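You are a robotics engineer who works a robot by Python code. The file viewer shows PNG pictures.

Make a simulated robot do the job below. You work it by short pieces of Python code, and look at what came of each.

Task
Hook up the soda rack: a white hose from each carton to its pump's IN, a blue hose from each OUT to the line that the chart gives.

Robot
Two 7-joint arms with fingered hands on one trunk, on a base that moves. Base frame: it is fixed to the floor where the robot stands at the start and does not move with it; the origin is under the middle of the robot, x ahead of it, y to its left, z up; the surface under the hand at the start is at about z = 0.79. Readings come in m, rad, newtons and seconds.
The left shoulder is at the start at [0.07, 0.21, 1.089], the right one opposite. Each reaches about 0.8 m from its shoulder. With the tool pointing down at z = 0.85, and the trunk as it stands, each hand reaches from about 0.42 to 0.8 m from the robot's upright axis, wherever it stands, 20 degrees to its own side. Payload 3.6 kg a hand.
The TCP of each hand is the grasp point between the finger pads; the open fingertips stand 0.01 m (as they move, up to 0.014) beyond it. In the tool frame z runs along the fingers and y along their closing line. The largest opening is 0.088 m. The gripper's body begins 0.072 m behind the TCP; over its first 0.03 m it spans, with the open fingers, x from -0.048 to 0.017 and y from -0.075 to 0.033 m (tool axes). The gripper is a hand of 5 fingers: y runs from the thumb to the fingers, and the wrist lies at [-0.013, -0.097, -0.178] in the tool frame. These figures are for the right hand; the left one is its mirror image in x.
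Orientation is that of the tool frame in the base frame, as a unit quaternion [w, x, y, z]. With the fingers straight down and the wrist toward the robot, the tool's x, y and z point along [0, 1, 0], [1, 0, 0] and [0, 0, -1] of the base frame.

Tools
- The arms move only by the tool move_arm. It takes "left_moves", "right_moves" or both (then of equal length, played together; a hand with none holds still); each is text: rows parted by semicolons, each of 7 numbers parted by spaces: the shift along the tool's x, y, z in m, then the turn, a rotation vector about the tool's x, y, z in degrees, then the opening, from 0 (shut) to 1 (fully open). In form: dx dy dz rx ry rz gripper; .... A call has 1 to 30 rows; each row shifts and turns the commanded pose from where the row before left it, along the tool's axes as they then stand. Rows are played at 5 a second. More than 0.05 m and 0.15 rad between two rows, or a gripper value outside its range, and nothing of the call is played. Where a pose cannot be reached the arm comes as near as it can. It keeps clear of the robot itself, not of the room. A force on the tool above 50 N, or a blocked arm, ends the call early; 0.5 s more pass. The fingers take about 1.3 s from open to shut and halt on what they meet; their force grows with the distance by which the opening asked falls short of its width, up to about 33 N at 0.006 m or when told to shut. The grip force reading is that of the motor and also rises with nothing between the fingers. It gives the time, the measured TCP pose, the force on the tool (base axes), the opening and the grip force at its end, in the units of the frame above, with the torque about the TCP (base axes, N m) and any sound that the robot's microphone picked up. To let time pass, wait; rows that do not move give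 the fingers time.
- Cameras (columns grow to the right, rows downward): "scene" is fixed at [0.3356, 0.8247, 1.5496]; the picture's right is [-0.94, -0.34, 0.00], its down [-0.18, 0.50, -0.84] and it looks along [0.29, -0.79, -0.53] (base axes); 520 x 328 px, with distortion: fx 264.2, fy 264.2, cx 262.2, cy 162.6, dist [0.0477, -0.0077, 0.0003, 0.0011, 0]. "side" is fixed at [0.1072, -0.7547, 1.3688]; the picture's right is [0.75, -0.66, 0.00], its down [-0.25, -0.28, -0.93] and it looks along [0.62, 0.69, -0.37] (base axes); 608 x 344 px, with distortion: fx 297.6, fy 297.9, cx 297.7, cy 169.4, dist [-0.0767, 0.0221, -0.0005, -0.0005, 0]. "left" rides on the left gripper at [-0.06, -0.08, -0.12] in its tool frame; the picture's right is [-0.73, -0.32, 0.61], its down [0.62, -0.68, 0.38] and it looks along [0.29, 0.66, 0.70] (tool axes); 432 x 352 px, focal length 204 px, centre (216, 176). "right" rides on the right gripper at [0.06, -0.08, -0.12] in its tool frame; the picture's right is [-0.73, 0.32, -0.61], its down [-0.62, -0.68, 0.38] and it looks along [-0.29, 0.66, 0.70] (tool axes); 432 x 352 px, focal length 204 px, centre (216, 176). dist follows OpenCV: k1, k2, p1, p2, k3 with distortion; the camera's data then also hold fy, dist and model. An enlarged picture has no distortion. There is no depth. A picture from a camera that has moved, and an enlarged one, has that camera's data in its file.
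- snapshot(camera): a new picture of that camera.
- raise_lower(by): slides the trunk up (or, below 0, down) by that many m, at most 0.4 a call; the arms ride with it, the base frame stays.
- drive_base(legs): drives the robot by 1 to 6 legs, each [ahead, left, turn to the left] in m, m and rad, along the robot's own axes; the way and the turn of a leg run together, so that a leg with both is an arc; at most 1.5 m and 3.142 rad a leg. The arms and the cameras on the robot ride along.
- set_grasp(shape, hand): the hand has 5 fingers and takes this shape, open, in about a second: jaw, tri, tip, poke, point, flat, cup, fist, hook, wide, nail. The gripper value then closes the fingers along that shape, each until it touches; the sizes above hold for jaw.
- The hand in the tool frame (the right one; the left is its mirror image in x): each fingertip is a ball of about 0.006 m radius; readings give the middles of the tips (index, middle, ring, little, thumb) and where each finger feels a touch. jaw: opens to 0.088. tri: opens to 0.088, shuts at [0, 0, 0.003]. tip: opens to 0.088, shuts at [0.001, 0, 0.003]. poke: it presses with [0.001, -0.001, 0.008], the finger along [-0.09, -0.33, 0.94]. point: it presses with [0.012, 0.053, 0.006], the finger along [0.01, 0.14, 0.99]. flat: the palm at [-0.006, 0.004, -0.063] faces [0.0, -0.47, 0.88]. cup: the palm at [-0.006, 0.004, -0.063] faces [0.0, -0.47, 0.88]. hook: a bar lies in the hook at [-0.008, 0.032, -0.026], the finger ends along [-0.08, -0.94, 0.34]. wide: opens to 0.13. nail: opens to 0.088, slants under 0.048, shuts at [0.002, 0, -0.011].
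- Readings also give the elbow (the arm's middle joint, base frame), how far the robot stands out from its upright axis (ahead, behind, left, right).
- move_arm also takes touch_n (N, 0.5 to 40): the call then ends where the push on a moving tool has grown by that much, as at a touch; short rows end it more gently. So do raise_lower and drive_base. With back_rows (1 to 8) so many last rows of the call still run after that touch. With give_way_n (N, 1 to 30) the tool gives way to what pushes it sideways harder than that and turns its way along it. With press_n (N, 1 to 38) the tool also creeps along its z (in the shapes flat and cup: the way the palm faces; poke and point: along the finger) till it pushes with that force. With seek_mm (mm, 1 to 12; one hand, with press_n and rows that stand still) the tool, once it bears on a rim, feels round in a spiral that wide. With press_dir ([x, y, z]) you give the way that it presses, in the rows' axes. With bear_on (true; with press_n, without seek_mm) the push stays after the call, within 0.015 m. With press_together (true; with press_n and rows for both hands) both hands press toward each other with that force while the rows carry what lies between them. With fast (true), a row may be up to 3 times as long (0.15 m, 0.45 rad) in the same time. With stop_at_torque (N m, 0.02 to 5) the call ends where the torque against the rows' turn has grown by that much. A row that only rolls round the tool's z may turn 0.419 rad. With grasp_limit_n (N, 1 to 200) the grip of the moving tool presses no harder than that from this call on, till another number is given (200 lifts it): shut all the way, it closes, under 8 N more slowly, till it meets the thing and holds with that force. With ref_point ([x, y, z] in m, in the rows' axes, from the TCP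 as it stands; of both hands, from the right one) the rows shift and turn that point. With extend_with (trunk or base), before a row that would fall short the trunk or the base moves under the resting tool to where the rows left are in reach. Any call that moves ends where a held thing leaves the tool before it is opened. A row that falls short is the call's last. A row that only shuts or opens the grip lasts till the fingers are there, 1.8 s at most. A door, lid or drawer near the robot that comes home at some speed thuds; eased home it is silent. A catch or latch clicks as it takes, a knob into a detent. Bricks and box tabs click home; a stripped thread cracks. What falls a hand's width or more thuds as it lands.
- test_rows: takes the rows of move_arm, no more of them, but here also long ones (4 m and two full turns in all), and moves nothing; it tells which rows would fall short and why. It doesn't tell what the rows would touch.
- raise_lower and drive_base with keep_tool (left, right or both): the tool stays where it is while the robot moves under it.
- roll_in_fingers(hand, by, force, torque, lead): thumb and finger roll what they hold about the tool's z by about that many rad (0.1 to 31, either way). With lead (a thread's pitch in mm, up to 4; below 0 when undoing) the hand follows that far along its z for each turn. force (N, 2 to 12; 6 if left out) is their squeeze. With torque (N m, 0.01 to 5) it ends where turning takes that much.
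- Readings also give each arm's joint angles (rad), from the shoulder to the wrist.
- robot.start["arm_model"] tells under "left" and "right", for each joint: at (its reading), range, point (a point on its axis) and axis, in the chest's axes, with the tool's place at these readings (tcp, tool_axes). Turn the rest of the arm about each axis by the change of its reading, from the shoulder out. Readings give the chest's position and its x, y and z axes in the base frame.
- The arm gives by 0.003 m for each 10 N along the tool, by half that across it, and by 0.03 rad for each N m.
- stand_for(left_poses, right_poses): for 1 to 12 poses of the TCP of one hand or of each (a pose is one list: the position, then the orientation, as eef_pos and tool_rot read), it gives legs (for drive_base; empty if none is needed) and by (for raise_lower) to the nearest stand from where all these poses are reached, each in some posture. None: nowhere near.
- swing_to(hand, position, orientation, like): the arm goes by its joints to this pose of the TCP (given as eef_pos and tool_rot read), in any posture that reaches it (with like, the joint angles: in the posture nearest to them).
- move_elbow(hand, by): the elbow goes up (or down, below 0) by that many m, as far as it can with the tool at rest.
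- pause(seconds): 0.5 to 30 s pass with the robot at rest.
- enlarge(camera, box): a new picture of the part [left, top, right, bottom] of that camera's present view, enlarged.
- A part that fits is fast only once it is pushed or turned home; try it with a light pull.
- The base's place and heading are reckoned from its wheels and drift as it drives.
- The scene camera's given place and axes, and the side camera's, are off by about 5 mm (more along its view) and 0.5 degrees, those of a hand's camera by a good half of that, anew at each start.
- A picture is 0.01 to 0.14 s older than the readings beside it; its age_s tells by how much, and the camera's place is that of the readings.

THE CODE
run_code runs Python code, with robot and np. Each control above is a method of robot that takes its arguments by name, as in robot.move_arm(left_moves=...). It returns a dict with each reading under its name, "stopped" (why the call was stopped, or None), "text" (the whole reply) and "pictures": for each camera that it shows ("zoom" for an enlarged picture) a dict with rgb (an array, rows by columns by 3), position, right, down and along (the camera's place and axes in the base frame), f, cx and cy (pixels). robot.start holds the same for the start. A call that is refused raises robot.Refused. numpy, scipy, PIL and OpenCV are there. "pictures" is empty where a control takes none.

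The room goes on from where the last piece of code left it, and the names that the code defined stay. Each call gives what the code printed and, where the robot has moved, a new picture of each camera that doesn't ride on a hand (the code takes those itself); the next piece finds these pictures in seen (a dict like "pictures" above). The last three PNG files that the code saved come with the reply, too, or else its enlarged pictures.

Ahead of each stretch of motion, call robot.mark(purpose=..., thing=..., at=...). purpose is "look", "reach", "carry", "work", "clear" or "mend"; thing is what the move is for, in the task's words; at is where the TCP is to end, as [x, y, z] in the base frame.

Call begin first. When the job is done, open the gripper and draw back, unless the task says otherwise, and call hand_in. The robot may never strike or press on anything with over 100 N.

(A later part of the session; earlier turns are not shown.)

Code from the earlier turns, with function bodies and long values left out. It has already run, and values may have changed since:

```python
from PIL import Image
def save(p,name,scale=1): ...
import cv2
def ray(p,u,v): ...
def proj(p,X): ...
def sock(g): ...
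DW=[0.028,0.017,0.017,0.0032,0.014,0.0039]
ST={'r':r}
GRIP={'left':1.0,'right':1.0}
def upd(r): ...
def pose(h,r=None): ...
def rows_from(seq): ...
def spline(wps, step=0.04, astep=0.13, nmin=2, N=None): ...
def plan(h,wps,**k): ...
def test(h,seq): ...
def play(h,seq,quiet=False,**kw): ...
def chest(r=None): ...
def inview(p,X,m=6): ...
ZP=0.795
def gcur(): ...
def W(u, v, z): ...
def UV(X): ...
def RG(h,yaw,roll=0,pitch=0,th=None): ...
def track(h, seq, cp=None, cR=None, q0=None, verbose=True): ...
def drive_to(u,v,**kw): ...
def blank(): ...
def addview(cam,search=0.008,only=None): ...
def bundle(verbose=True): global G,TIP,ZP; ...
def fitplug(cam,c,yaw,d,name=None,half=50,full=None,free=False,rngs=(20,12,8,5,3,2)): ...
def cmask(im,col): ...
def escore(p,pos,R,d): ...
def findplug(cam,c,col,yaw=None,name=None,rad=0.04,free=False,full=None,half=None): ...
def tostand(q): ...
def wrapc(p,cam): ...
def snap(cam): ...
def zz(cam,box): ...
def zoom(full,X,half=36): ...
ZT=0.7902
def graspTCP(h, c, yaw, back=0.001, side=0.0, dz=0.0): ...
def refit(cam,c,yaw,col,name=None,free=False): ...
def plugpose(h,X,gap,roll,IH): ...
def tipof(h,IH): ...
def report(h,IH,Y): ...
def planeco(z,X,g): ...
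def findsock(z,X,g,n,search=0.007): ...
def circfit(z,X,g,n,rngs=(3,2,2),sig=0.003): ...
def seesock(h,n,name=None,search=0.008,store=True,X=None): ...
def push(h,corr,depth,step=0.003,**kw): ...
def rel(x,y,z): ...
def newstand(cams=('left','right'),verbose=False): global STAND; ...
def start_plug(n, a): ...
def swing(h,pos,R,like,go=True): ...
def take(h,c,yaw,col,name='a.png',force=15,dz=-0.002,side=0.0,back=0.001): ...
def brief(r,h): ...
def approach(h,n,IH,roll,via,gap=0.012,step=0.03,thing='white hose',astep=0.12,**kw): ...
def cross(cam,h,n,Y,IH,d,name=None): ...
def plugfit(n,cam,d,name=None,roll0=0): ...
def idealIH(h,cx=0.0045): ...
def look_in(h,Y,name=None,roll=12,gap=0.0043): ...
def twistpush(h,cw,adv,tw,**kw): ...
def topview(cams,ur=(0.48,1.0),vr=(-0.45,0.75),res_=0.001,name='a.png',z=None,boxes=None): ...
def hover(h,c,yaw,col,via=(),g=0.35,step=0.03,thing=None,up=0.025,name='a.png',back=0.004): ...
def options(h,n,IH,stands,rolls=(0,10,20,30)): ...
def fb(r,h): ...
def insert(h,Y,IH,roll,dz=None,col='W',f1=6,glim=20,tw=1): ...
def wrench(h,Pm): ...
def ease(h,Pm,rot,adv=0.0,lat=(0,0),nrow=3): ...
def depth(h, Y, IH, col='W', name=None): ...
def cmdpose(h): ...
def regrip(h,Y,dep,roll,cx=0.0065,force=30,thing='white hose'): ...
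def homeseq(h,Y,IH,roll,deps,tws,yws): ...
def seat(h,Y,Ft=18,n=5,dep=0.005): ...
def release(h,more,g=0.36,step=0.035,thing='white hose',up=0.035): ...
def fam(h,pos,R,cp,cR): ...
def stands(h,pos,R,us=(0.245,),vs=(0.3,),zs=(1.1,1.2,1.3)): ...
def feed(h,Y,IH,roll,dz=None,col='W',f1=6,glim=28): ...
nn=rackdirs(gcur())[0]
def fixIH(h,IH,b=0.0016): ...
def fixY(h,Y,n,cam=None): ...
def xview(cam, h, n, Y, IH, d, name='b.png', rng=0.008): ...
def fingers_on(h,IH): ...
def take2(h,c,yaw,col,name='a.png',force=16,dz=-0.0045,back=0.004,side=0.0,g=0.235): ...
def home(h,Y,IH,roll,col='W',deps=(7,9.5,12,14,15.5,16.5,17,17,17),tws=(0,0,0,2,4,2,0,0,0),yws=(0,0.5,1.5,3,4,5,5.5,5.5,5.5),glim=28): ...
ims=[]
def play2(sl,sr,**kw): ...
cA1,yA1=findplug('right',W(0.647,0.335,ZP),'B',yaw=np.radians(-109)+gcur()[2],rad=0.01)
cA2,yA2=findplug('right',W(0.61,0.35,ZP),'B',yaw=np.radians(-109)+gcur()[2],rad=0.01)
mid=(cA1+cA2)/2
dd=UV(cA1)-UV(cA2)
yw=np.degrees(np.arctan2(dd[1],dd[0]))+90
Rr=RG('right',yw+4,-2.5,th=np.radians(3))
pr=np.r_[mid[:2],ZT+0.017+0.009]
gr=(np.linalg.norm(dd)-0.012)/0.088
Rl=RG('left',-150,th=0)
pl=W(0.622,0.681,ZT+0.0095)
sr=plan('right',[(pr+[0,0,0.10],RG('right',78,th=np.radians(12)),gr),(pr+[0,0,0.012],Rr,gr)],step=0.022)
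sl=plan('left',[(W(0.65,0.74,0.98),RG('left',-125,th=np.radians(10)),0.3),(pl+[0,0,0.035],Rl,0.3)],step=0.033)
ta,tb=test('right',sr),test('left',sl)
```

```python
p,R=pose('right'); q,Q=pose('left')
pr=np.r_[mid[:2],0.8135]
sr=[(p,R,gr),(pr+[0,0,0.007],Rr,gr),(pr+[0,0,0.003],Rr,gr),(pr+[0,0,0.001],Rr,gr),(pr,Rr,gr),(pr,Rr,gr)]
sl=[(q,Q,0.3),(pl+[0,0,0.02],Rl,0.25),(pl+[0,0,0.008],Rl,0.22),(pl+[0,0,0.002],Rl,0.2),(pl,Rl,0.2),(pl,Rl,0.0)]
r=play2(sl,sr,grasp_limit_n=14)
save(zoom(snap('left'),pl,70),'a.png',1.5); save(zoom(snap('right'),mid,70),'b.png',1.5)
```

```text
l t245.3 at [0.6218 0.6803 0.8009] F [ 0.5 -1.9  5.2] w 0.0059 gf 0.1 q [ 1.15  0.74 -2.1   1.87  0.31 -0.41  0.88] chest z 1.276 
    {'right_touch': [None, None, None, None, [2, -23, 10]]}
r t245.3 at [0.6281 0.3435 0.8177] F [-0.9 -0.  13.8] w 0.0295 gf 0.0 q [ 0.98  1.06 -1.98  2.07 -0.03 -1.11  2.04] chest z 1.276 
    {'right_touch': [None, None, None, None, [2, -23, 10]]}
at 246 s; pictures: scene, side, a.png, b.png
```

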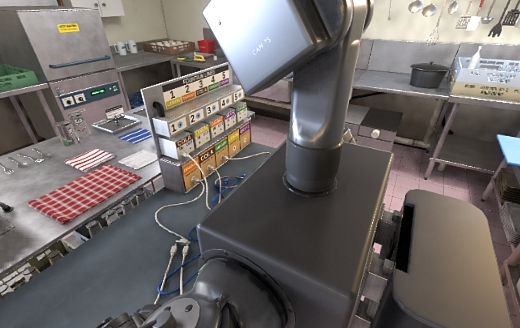

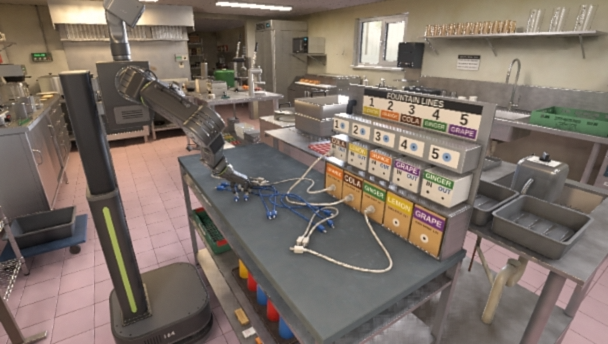

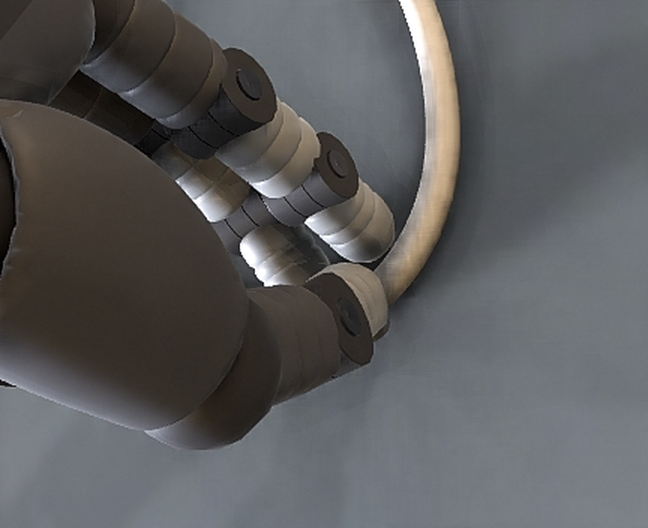

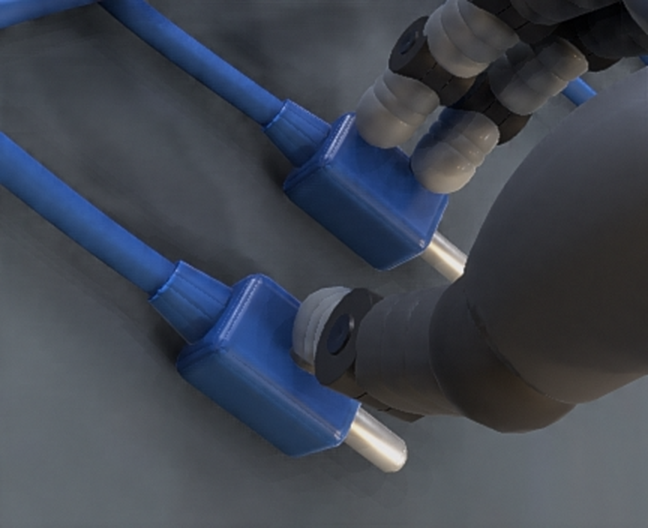

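```python
robot.mark(purpose='work',thing='white hose',at=W(0.66,0.93,0.86).round(3).tolist())
Rr2=RG('right',yw+4,2.5,th=np.radians(3)); pr2=pr+[0,0,0.001]
sr=[(pr,Rr,gr),(pr2,Rr2,gr),(pr2,Rr2,gr),(pr2,Rr2,gr)]
sl=[(pl,Rl,0.0),(pl+[0,0,0.001],Rl,0.0),(pl+[0,0,0.001],Rl,0.0),(pl+[0,0,0.001],Rl,0.0)]
r=play2(sl,sr,grasp_limit_n=14); print(r['left_fingertips'])
save(zoom(snap('left'),pl,70),'a.png',1.5); save(zoom(snap('right'),mid,70),'b.png',1.5)
```

```text
l t246.8 at [0.6222 0.682  0.8031] F [0.7 0.1 5. ] w 0.0 gf 13.9 q [ 1.15  0.74 -2.1   1.87  0.32 -0.41  0.87] chest z 1.276 
    {'right_touch': [[4, 21, 10], [-11, 18, 9], None, None, None]}
r t246.8 at [0.6291 0.3425 0.8184] F [ 0.5 -0.7  9.7] w 0.0263 gf 0.1 q [ 1.02  1.06 -1.98  2.06  0.09 -1.07  1.97] chest z 1.276 
    {'right_touch': [[4, 21, 10], [-11, 18, 9], None, None, None]}
[[-0.0058, -0.0062, 0.0001], [0.0082, -0.0006, 0.0038], [0.0214, -0.0053, -0.0538], [0.0314, -0.0052, -0.0593], [0.0005, -0.0052, 0.001]]
at 247 s; pictures: scene, side, a.png, b.png
```

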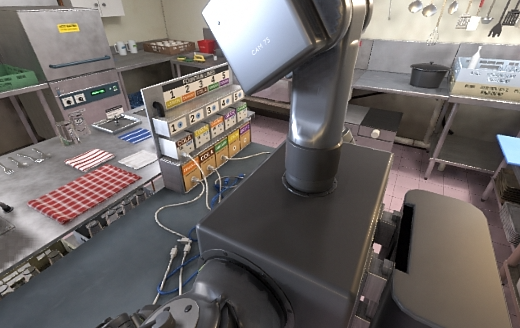

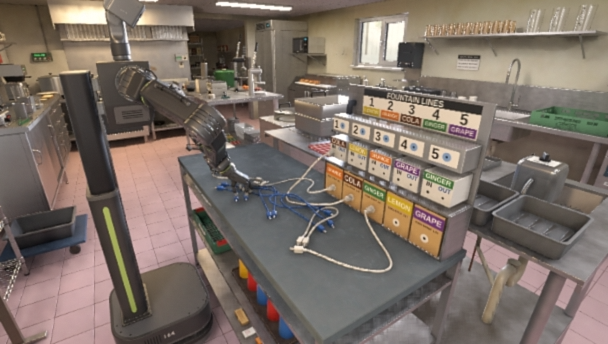

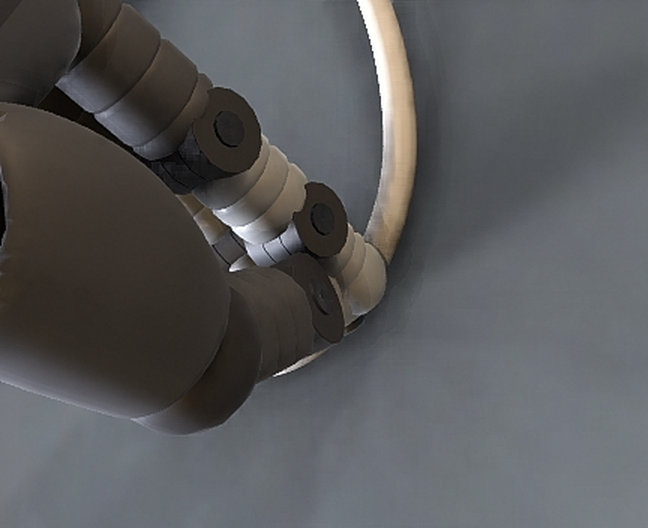

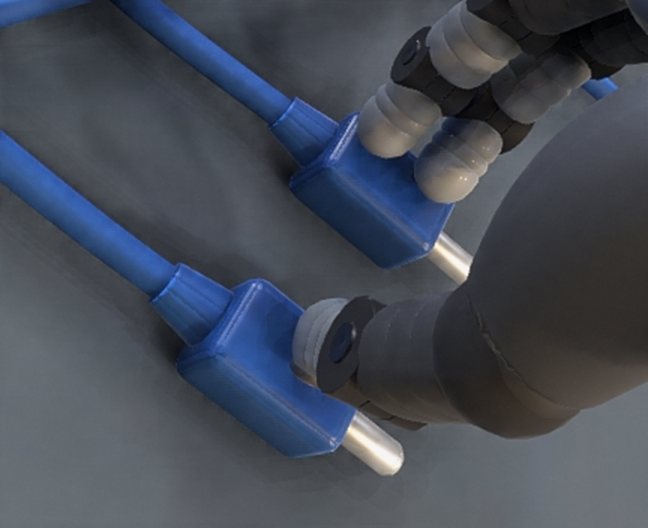

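```python
robot.mark(purpose='mend',thing='white hose',at=pl.round(3).tolist())
Rr3=RG('right',yw+4,-0.2,th=np.radians(3)); pr3=pr+[0,0,0.0003]; pl1=pl+[0,0,0.001]
sr=[(pr2,Rr2,gr),(pr3,Rr3,gr),(pr3,Rr3,gr)]
sl=[(pl1,Rl,0.0),(pl+[0,0,0.006],Rl,0.0),(pl+[0,0,0.006],Rl,0.25)]
r=play2(sl,sr); print(r['left_fingertips'])
topview(['left'],ur=(0.57,0.70),vr=(0.6,0.74),res_=0.0002,name='a.png',z=ZT+0.003); save(zoom(snap('left'),pl,70),'b.png',1.5)
```

```text
l t248.2 at [0.6203 0.6821 0.8056] F [-0.4 -0.2  0.1] w 0.0215 gf 0.1 q [ 1.16  0.75 -2.1   1.89  0.32 -0.42  0.87] chest z 1.276 
    {'right_touch': [None, [-11, 19, 10], None, None, [3, -23, 10]]}
r t248.2 at [0.629  0.3431 0.8164] F [ 0.1 -0.5  9.8] w 0.0269 gf 0.1 q [ 0.99  1.06 -1.97  2.06  0.02 -1.1   2.01] chest z 1.276 
    {'right_touch': [None, [-11, 19, 10], None, None, [3, -23, 10]]}
[[-0.0067, 0.0169, 0.0032], [0.0076, 0.0168, 0.0025], [0.021, -0.007, -0.0482], [0.0298, -0.0065, -0.0518], [0.0002, -0.0173, 0.0035]]
at 248 s; pictures: scene, side, a.png, b.png
```

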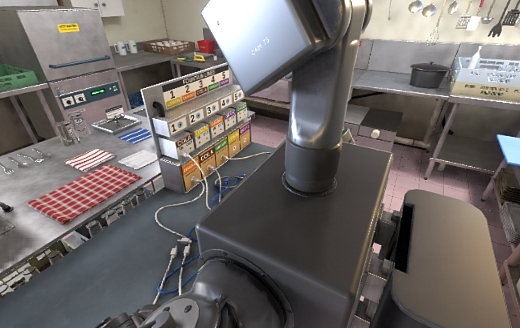

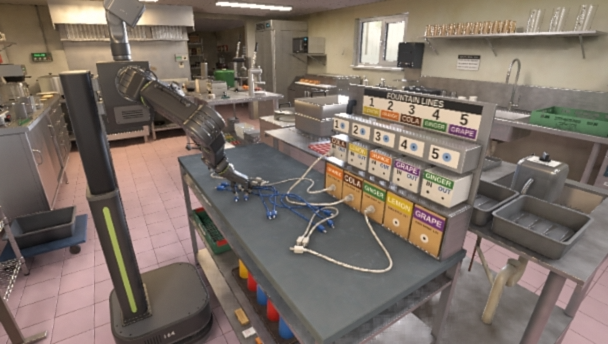

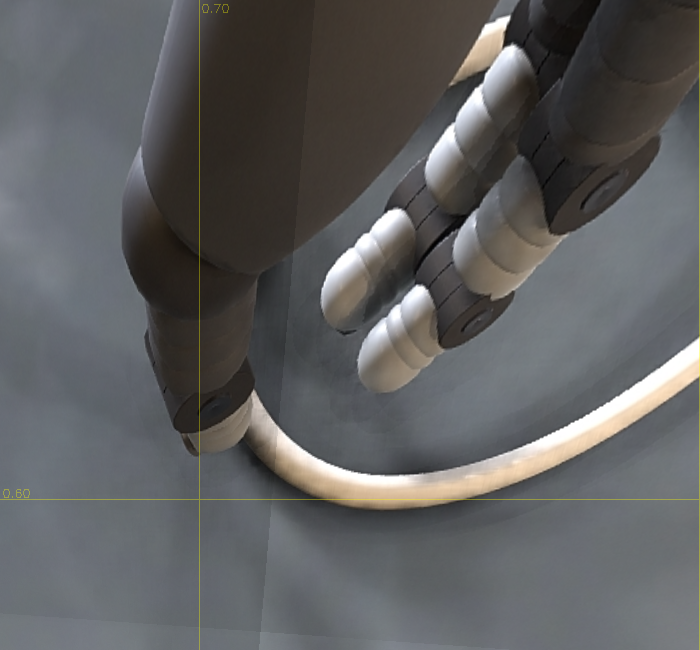

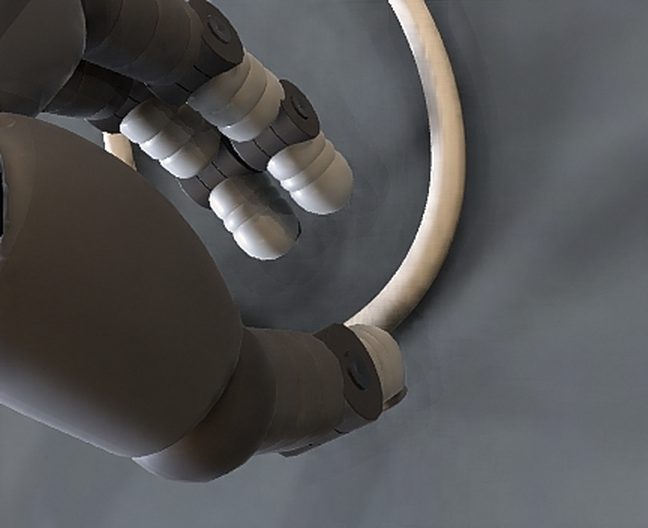

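```python
h='left'; q,Q=pose(h); pl=W(0.618,0.6865,0.7985); Rl=RG('left',-150,-2,th=0)
r=play(h,[(q,Q,0.25),(pl+[0,0,0.006],Rl,0.22),(pl+[0,0,0.002],Rl,0.2),(pl,Rl,0.17),(pl,Rl,0.0),(pl,Rl,0.0),(pl,Rl,0.0),(pl,Rl,0.0)],grasp_limit_n=9); print(r['left_fingertips'])
save(zoom(snap('left'),pl,50),'a.png',1.5)
```

```text
l t250.9 at [0.6178 0.6866 0.7997] F [-1.5  1.1  4. ] w 0.0082 gf 9.4 q [ 1.1   0.78 -2.06  1.87  0.26 -0.38  0.88] chest z 1.274 
    {'left_touch': [None, None, None, None, [-3, -8, 9]], 'right_touch': [None, [-11, 20, 10], None, None, [3, -23, 10]]}
   off aim [-0.2  0.2  1.2] [0.1  0.16 0.05]
[[-0.0064, 0.009, 0.0033], [0.008, 0.008, 0.0014], [0.0202, -0.0037, -0.0553], [0.0309, -0.0036, -0.0588], [-0.0001, -0.0044, 0.0008]]
at 251 s; pictures: scene, side, a.png
```

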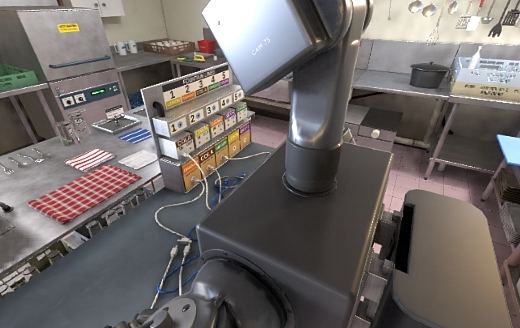

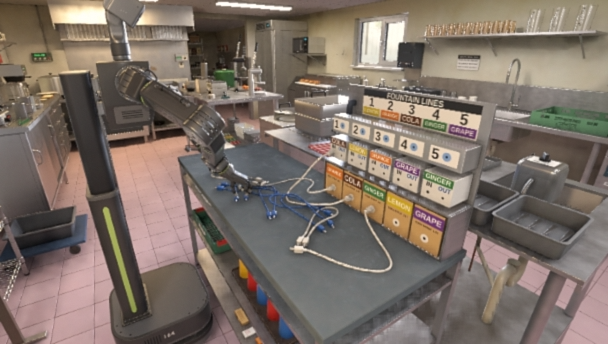

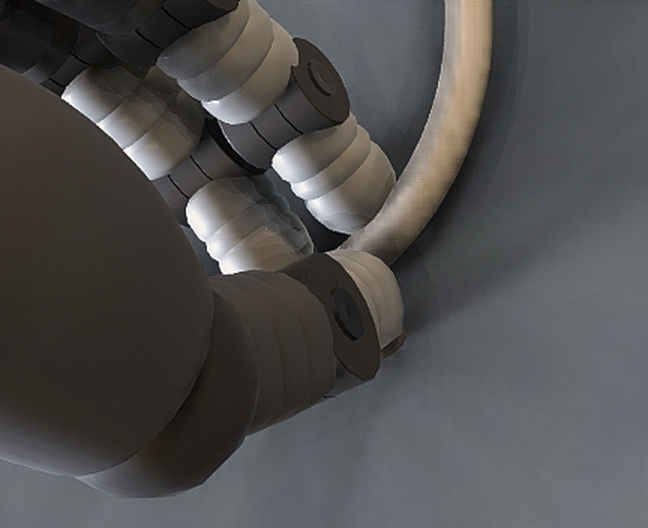

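```python
robot.mark(purpose='work',thing='white hose',at=W(0.65,0.92,0.81).round(3).tolist())
q,Q=pose(h)
seq=[(pl,Rl,0)]+spline([(pl+[0,0,0.003],Rl,0),(W(0.605,0.73,0.805),RG(h,-155,th=0),0),(W(0.605,0.81,0.81),RG(h,-165,th=0),0)],step=0.014); track(h,seq); print(test(h,seq)[:30])
r=play(h,seq); print(r['left_fingertips'])
topview(['right','left'],ur=(0.5,0.85),vr=(0.3,0.95),res_=0.0007,name='a.png'); save(zoom(snap('left'),pose(h)[0],50),'b.png',1.5)
```

```text
margins [62, 62, 61, 60, 60, 60, 61, 62, 63, 65, 67, 69] max step 0.19 end [ 0.94  1.13 -1.78  1.82  1.66 -0.39 -0.92]
every row is in reach
left fin
l t253.9 at [0.6069 0.8106 0.8086] F [ 0.3 -3.   0.1] w 0.0076 gf 8.2 q [ 1.51  0.91 -2.57  1.82  0.14  0.08  0.86] chest z 1.273 
    {'right_touch': [None, [-11, 20, 10], None, None, None]}
   off aim [ 2.   0.3 -1.4] [0.23 0.01 0.02]
[[-0.007, 0.0105, 0.0025], [0.0082, 0.0094, 0.003], [0.0202, -0.0037, -0.0553], [0.0309, -0.0036, -0.0588], [-0.0015, -0.0048, 0.0009]]
at 254 s; pictures: scene, side, a.png, b.png
```

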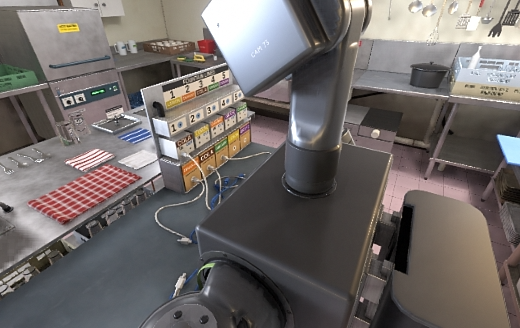

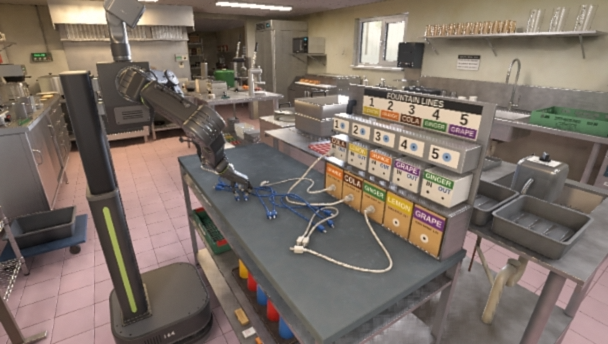

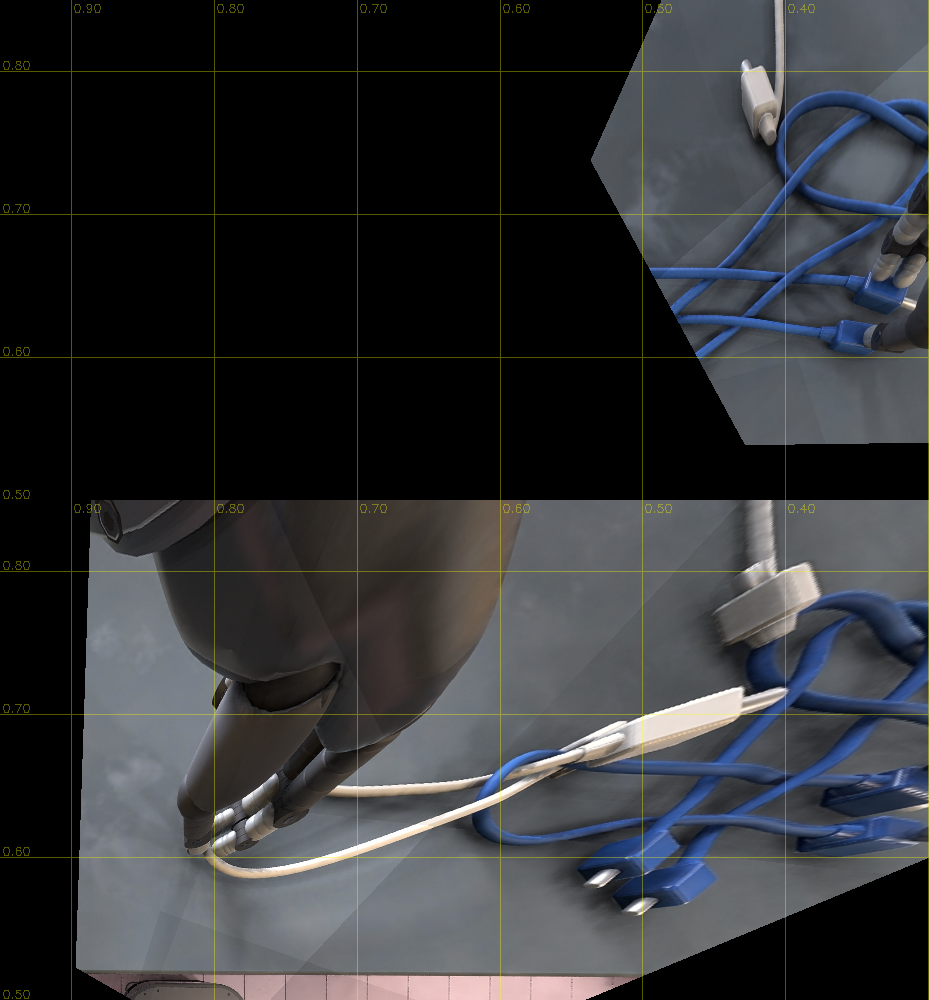

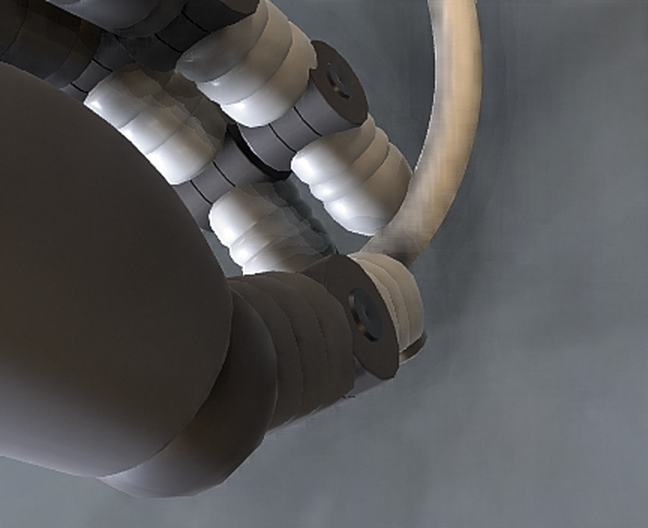

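```python
save(zoom(snap('left'),W(0.66,0.56,0.8),45),'a.png',2); save(zoom(snap('scene'),W(0.66,0.56,0.8),40),'b.png',1.5); save(zoom(snap('side'),W(0.66,0.56,0.8),46),'c.png',1.5)
print(fb(ST['r'],'left'),fb(ST['r'],'right'))
```

```text
F [ 0.3 -3.   0.1] T [-0.03 -0.   -0.01] gf 8.2 heard None  F [-0.6  0.6  9.5] T [-0.1  -0.14  0.03] gf 0.1 heard None
at 254 s; pictures: a.png, b.png, c.png
```

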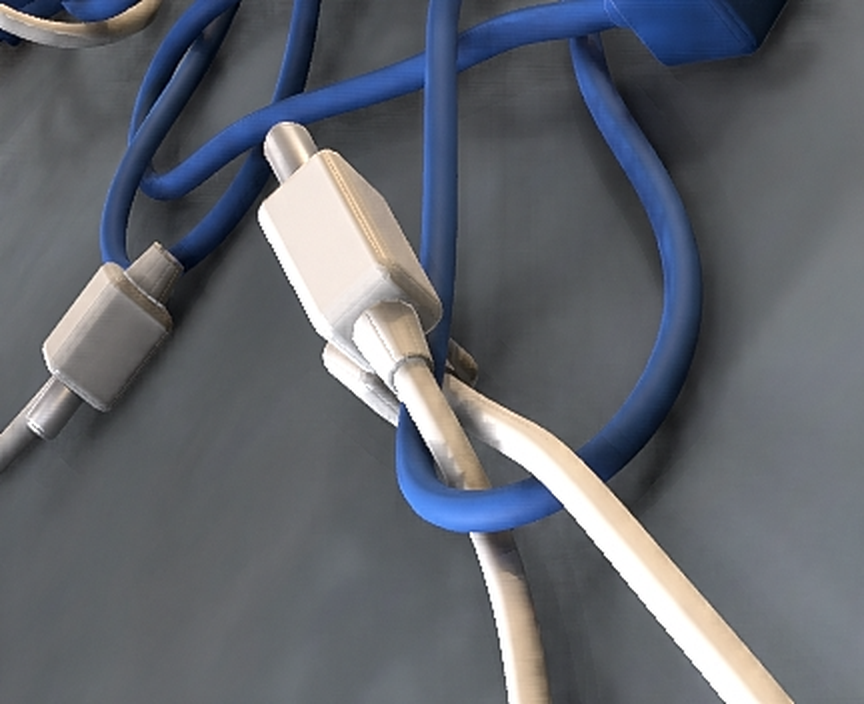

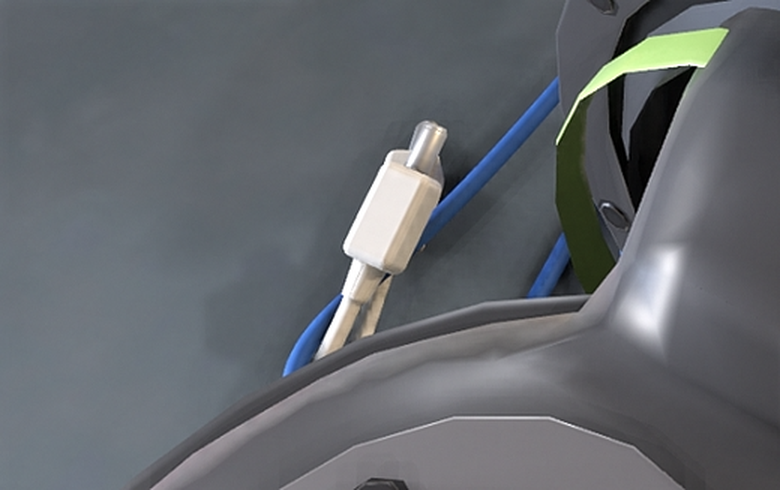

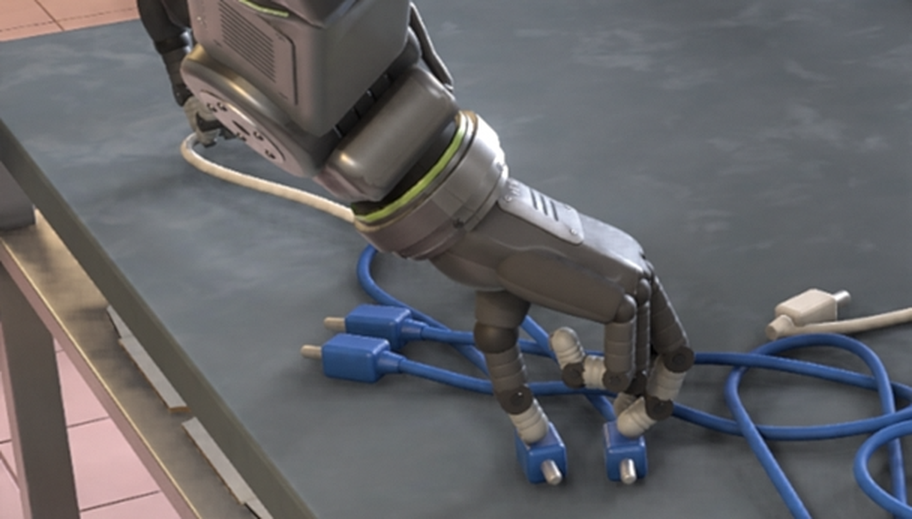

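```python
q,Q=pose(h)
seq=spline([(q,Q,0),(W(0.625,0.80,0.82),RG(h,-135,th=0),0),(W(0.65,0.805,0.835),RG(h,-110,th=0),0)],step=0.014,astep=0.13); track(h,seq); print(test(h,seq)[:30])
r=play(h,seq); save(zoom(snap('left'),W(0.66,0.58,0.8),45),'a.png',2) if inview(snap('left'),W(0.66,0.58,0.8)) else None
save(zoom(snap('scene'),W(0.66,0.56,0.8),40),'b.png',1.5); save(zoom(snap('left'),pose(h)[0],70),'c.png',1.5)
```

```text
margins [5, 5, 14, 24, 36, 36, 37, 38, 38] max step 0.55 end [ 1.26  1.03 -2.18  2.04  0.07 -0.7   1.55]
every row is in reach
left fin
l t256.7 at [0.6471 0.8051 0.8354] F [ 0.  -0.8 -0.6] w 0.0072 gf 9.0 q [ 1.13  1.08 -2.02  2.05  0.11 -0.71  1.44] chest z 1.271 
    {'right_touch': [None, [-11, 18, 11], None, None, [3, -24, 10]]}
   off aim [-2.9  0.5  0.4] [ 0.    0.   -0.06]
at 257 s; pictures: scene, side, a.png, b.png, c.png
```

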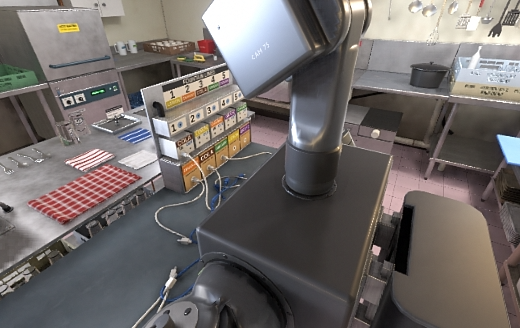

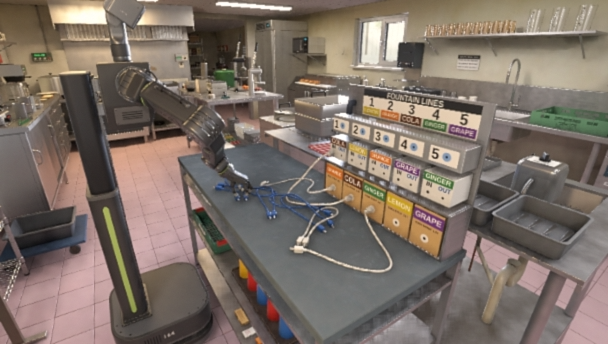

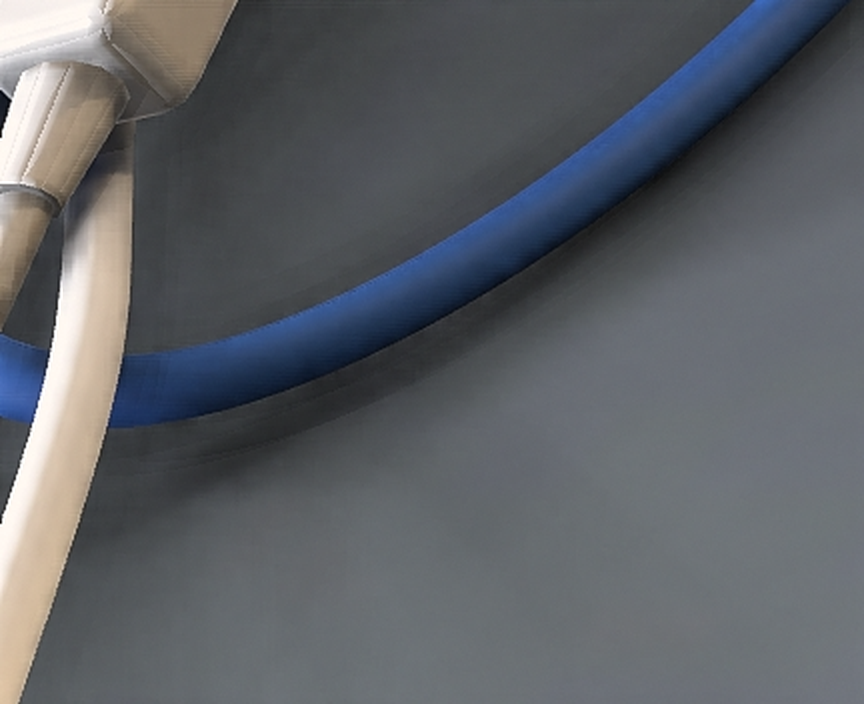

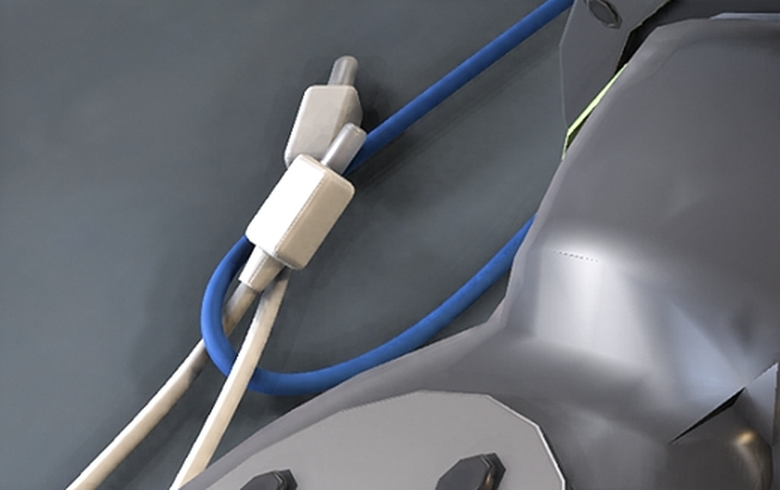

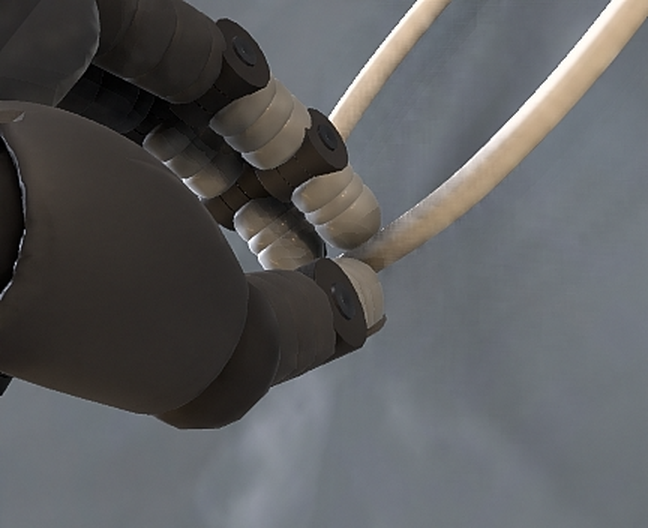

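```python
q,Q=pose(h)
seq=spline([(q,Q,0),(W(0.68,0.87,0.85),RG(h,-110,th=0),0),(W(0.70,0.92,0.86),RG(h,-110,th=0),0)],step=0.012,astep=0.13); track(h,seq); print(test(h,seq)[:30])
r=play(h,seq,touch_n=6)
save(zoom(snap('scene'),W(0.68,0.6,0.8),60),'b.png',1.5); save(snap('left'),'c.png',1.5); save(zoom(snap('side'),W(0.66,0.66,0.8),60),'a.png',1.5)
```

```text
margins [46, 48, 49, 51, 52, 54, 56, 54, 52, 50, 48, 46, 45] max step 0.09 end [ 1.36  1.25 -2.11  1.82  0.56 -0.35  0.97]
every row is in reach
left fin
l t259.1 at [0.6651 0.8385 0.842 ] F [ 0.2  0.4 -1. ] w 0.0 gf 5.0 q [ 1.2   1.13 -2.05  2.    0.18 -0.6   1.37] chest z 1.273 STOP stopped in row 5 (left hand): the held thing left the tool; the commanded pose is now the measured one
    {'right_touch': [None, [-11, 20, 11], None, None, None]}
   off aim [-46.7 -75.3 -18. ] [0.04 0.16 0.29]
at 260 s; pictures: scene, side, b.png, c.png, a.png
```

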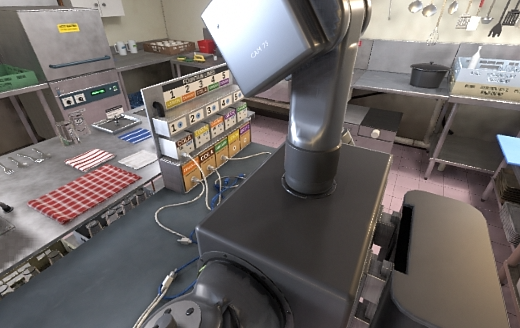

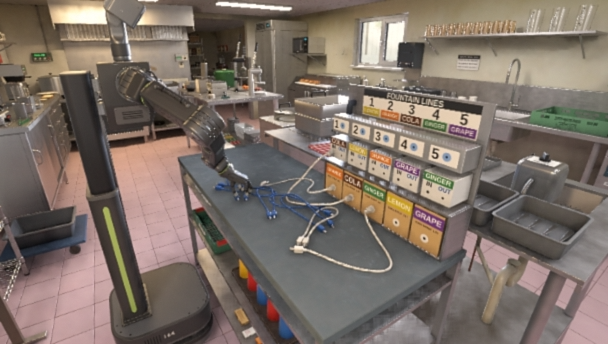

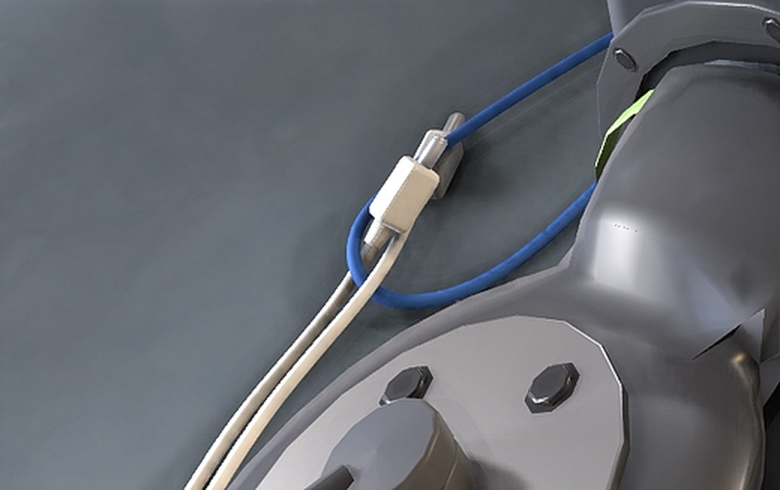

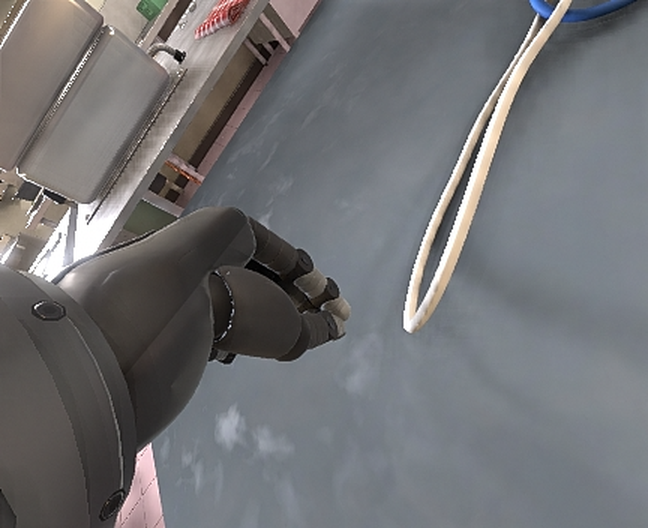

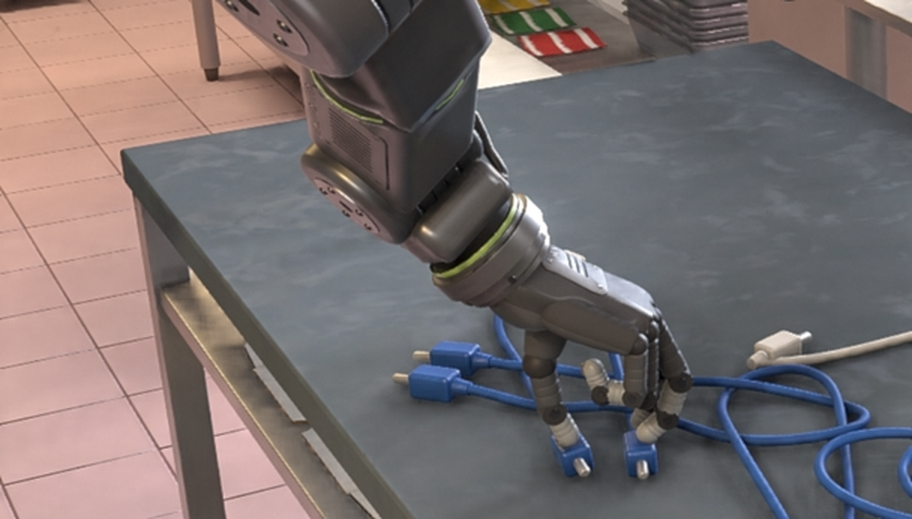

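```python
fl=snap('left'); fs=snap('scene')
zl=zoom(fl,W(0.66,0.72,0.81),120); zs=zoom(fs,W(0.66,0.70,0.81),70)
def gridpix(z,name,s=2):
    im=cv2.resize(z['rgb'].astype(np.uint8),None,fx=s,fy=s,interpolation=cv2.INTER_CUBIC)
    for x in range(0,z['rgb'].shape[1],50): cv2.line(im,(x*s,0),(x*s,8),(255,255,0),1); cv2.putText(im,str(x),(x*s+2,20),0,0.4,(255,255,0),1)
    for y in range(0,z['rgb'].shape[0],50): cv2.line(im,(0,y*s),(8,y*s),(255,255,0),1); cv2.putText(im,str(y),(10,y*s+4),0,0.4,(255,255,0),1)
    Image.fromarray(im).save(name)
gridpix(zl,'a.png'); gridpix(zs,'b.png'); print(UV(fl['position']),UV(fs['position']))
```

```text
[0.5653 0.8059 0.966 ] [0.2115 0.8655 1.552 ]
at 260 s; pictures: a.png, b.png
```

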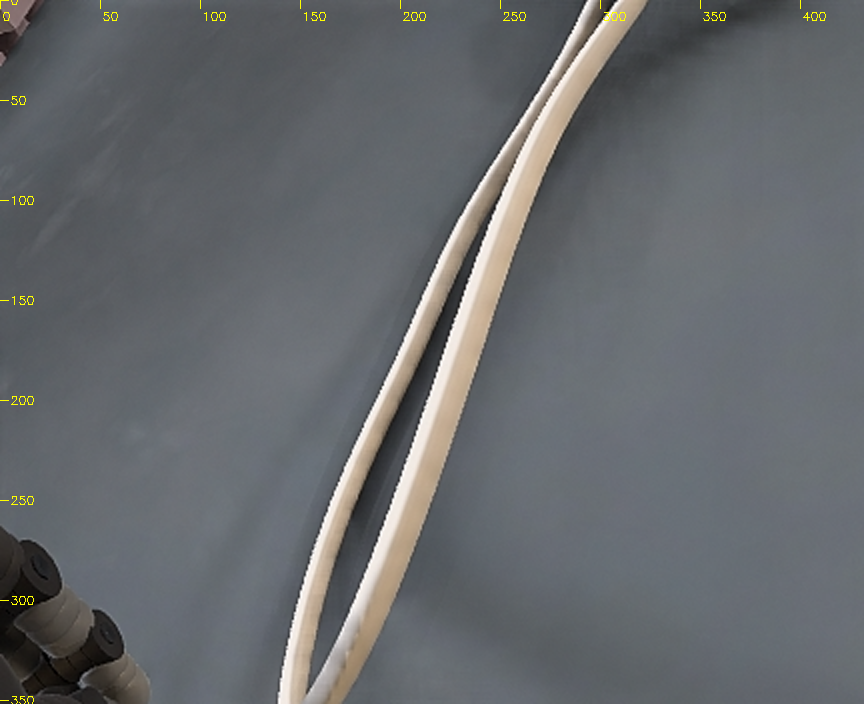

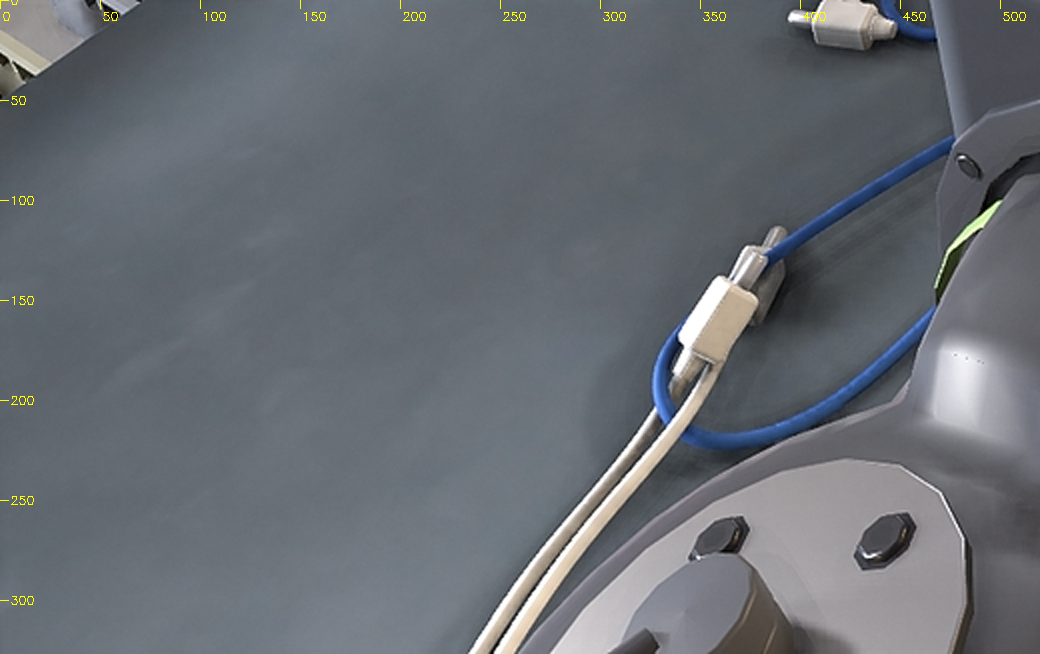

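```python
def strands(z,row,thr=150):
    g=z['rgb'][row].astype(float)[:,0]; m=g>thr; e=np.diff(m.astype(int)); a=np.where(e==1)[0]; b=np.where(e==-1)[0]; b=b[b>a[0]]
    f=lambda i:i+(thr-g[i])/(g[i+1]-g[i]); return [(f(i),f(j)) for i,j in zip(a,b) if j-i>4]
for row in (130,160,190,220,250,280,310):
    s0=strands(zl,row,135); s1=strands(zl,row+6,135); out=[]
    for k in (-2,-1):
        (a,b),(a1,b1)=s0[k],s1[k]; o,da=ray(zl,a,row); _,da1=ray(zl,a1,row+6); _,db=ray(zl,b,row); nrm=np.cross(da,da1); nrm/=np.linalg.norm(nrm); ang=abs(db@nrm); _,dc=ray(zl,(a+b)/2,row)
        t=(ZT+0.003-o[2])/dc[2]; out.append((round(ang*t*1000,1),UV(o+dc*t).round(3),UV(o+dc*0.0062/ang).round(3)))
    print(row,out)
```

```text
130 [(np.float64(5.8), array([0.696, 0.685, 0.793]), array([0.704, 0.678, 0.783])), (np.float64(8.6), array([0.683, 0.683, 0.793]), array([0.65 , 0.718, 0.841]))]
160 [(np.float64(5.5), array([0.691, 0.704, 0.793]), array([0.708, 0.691, 0.77 ])), (np.float64(8.8), array([0.678, 0.701, 0.793]), array([0.645, 0.732, 0.844]))]
190 [(np.float64(5.8), array([0.687, 0.723, 0.793]), array([0.695, 0.718, 0.782])), (np.float64(8.8), array([0.672, 0.719, 0.793]), array([0.64 , 0.745, 0.845]))]
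220 [(np.float64(6.0), array([0.683, 0.742, 0.793]), array([0.687, 0.739, 0.787])), (np.float64(8.8), array([0.667, 0.736, 0.793]), array([0.637, 0.757, 0.844]))]
250 [(np.float64(6.2), array([0.679, 0.76 , 0.793]), array([0.678, 0.76 , 0.794])), (np.float64(9.0), array([0.662, 0.753, 0.793]), array([0.632, 0.769, 0.847]))]
280 [(np.float64(5.9), array([0.673, 0.777, 0.793]), array([0.679, 0.775, 0.783])), (np.float64(8.6), array([0.657, 0.769, 0.793]), array([0.632, 0.779, 0.841]))]
310 [(np.float64(6.5), array([0.667, 0.793, 0.793]), array([0.663, 0.793, 0.8  ])), (np.float64(8.1), array([0.653, 0.785, 0.793]), array([0.632, 0.79 , 0.834]))]
at 260 s; pictures: none, as the robot has not moved
```

```python
q,Q=pose(h); pt=W(0.640,0.738,0.848); Rt=RG(h,-75,th=np.radians(8))
robot.mark(purpose='mend',thing='white hose',at=pt.round(3).tolist())
seq=spline([(q,Q,0),(W(0.66,0.82,0.885),RG(h,-100,th=np.radians(4)),0.3),(pt+[0,0,0.03],Rt,0.35)],step=0.02,astep=0.13); track(h,seq); print(test(h,seq)[:30])
r=play(h,seq)
fl=snap('left'); zl=zoom(fl,pt,90); im=zl['rgb'].astype(np.uint8).copy(); cv2.drawMarker(im,tuple(proj(zl,pt).astype(int).tolist()),(255,0,0),cv2.MARKER_CROSS,10,1); zl2=dict(zl); zl2['rgb']=im; gridpix(zl2,'a.png')
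```

```text
margins [44, 42, 39, 34, 31, 29, 25, 17, 14] max step 0.21 end [ 1.49  0.67 -2.38  2.22  0.26 -1.27  2.4 ]
every row is in reach
left fin
l t262.0 at [0.6402 0.7371 0.8789] F [ 0.4  0.4 -0.7] w 0.0292 gf 0.0 q [ 1.06  0.86 -1.87  2.22  0.18 -1.36  2.02] chest z 1.272 
    {'right_touch': [None, [-11, 19, 10], None, None, [2, -24, 10]]}
   off aim [ 0.  -1.   0.9] [-0.04 -0.1   0.27]
at 262 s; pictures: scene, side, a.png
```

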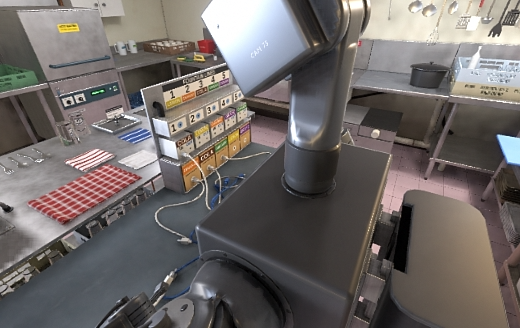

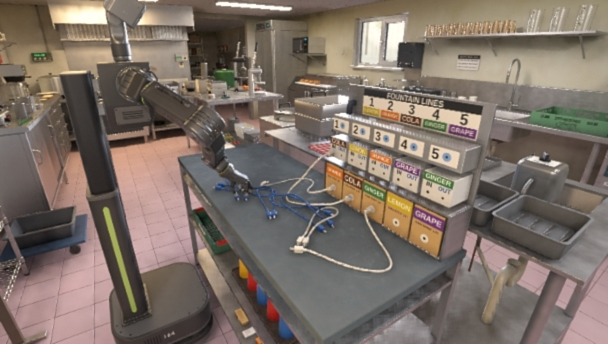

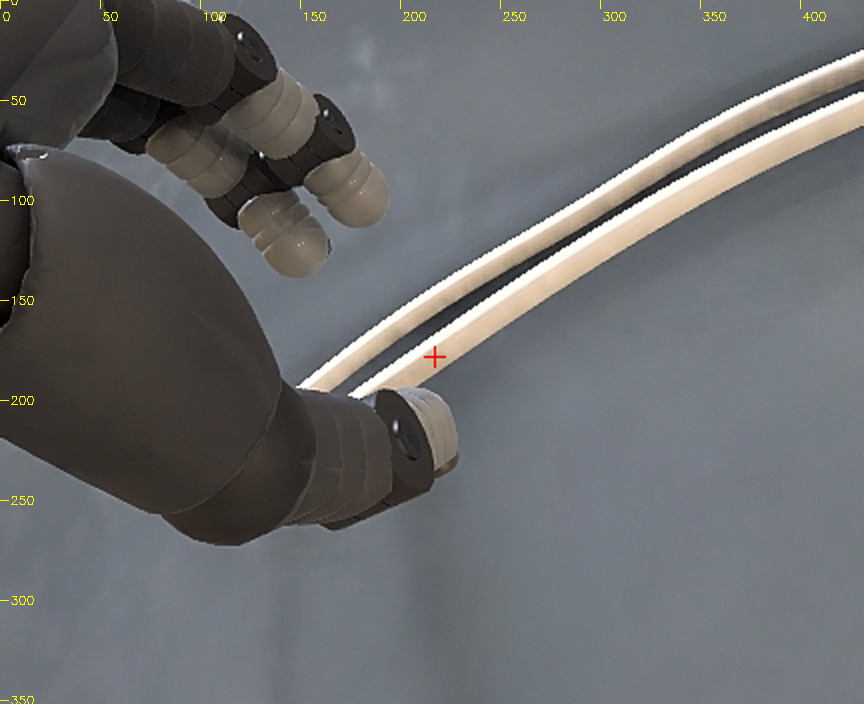

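```python
q,Q=pose(h); pg=pt+[0,0,0.0005]
r=play(h,[(q,Q,0.35),(pg+[0,0,0.015],Rt,0.3),(pg+[0,0,0.004],Rt,0.25),(pg,Rt,0.22),(pg,Rt,0),(pg,Rt,0),(pg,Rt,0)],grasp_limit_n=16); print(r['left_fingertips'])
save(zoom(snap('left'),pg,50),'a.png',1.5)
```

```text
l t264.7 at [0.6404 0.738  0.8479] F [-0.7  0.1  0.3] w 0.0002 gf 15.9 q [ 1.    0.84 -1.88  2.14  0.11 -1.31  2.04] chest z 1.272 
    {'right_touch': [None, None, None, None, [2, -24, 10]]}
   off aim [ 0.3 -0.1 -0.6] [ 0.05 -0.06 -0.3 ]
[[-0.0095, 0.0054, 0.0033], [0.0051, 0.003, 0.0038], [0.021, -0.006, -0.0494], [0.0298, -0.0067, -0.054], [-0.0007, -0.0071, 0.0042]]
at 265 s; pictures: scene, side, a.png
```

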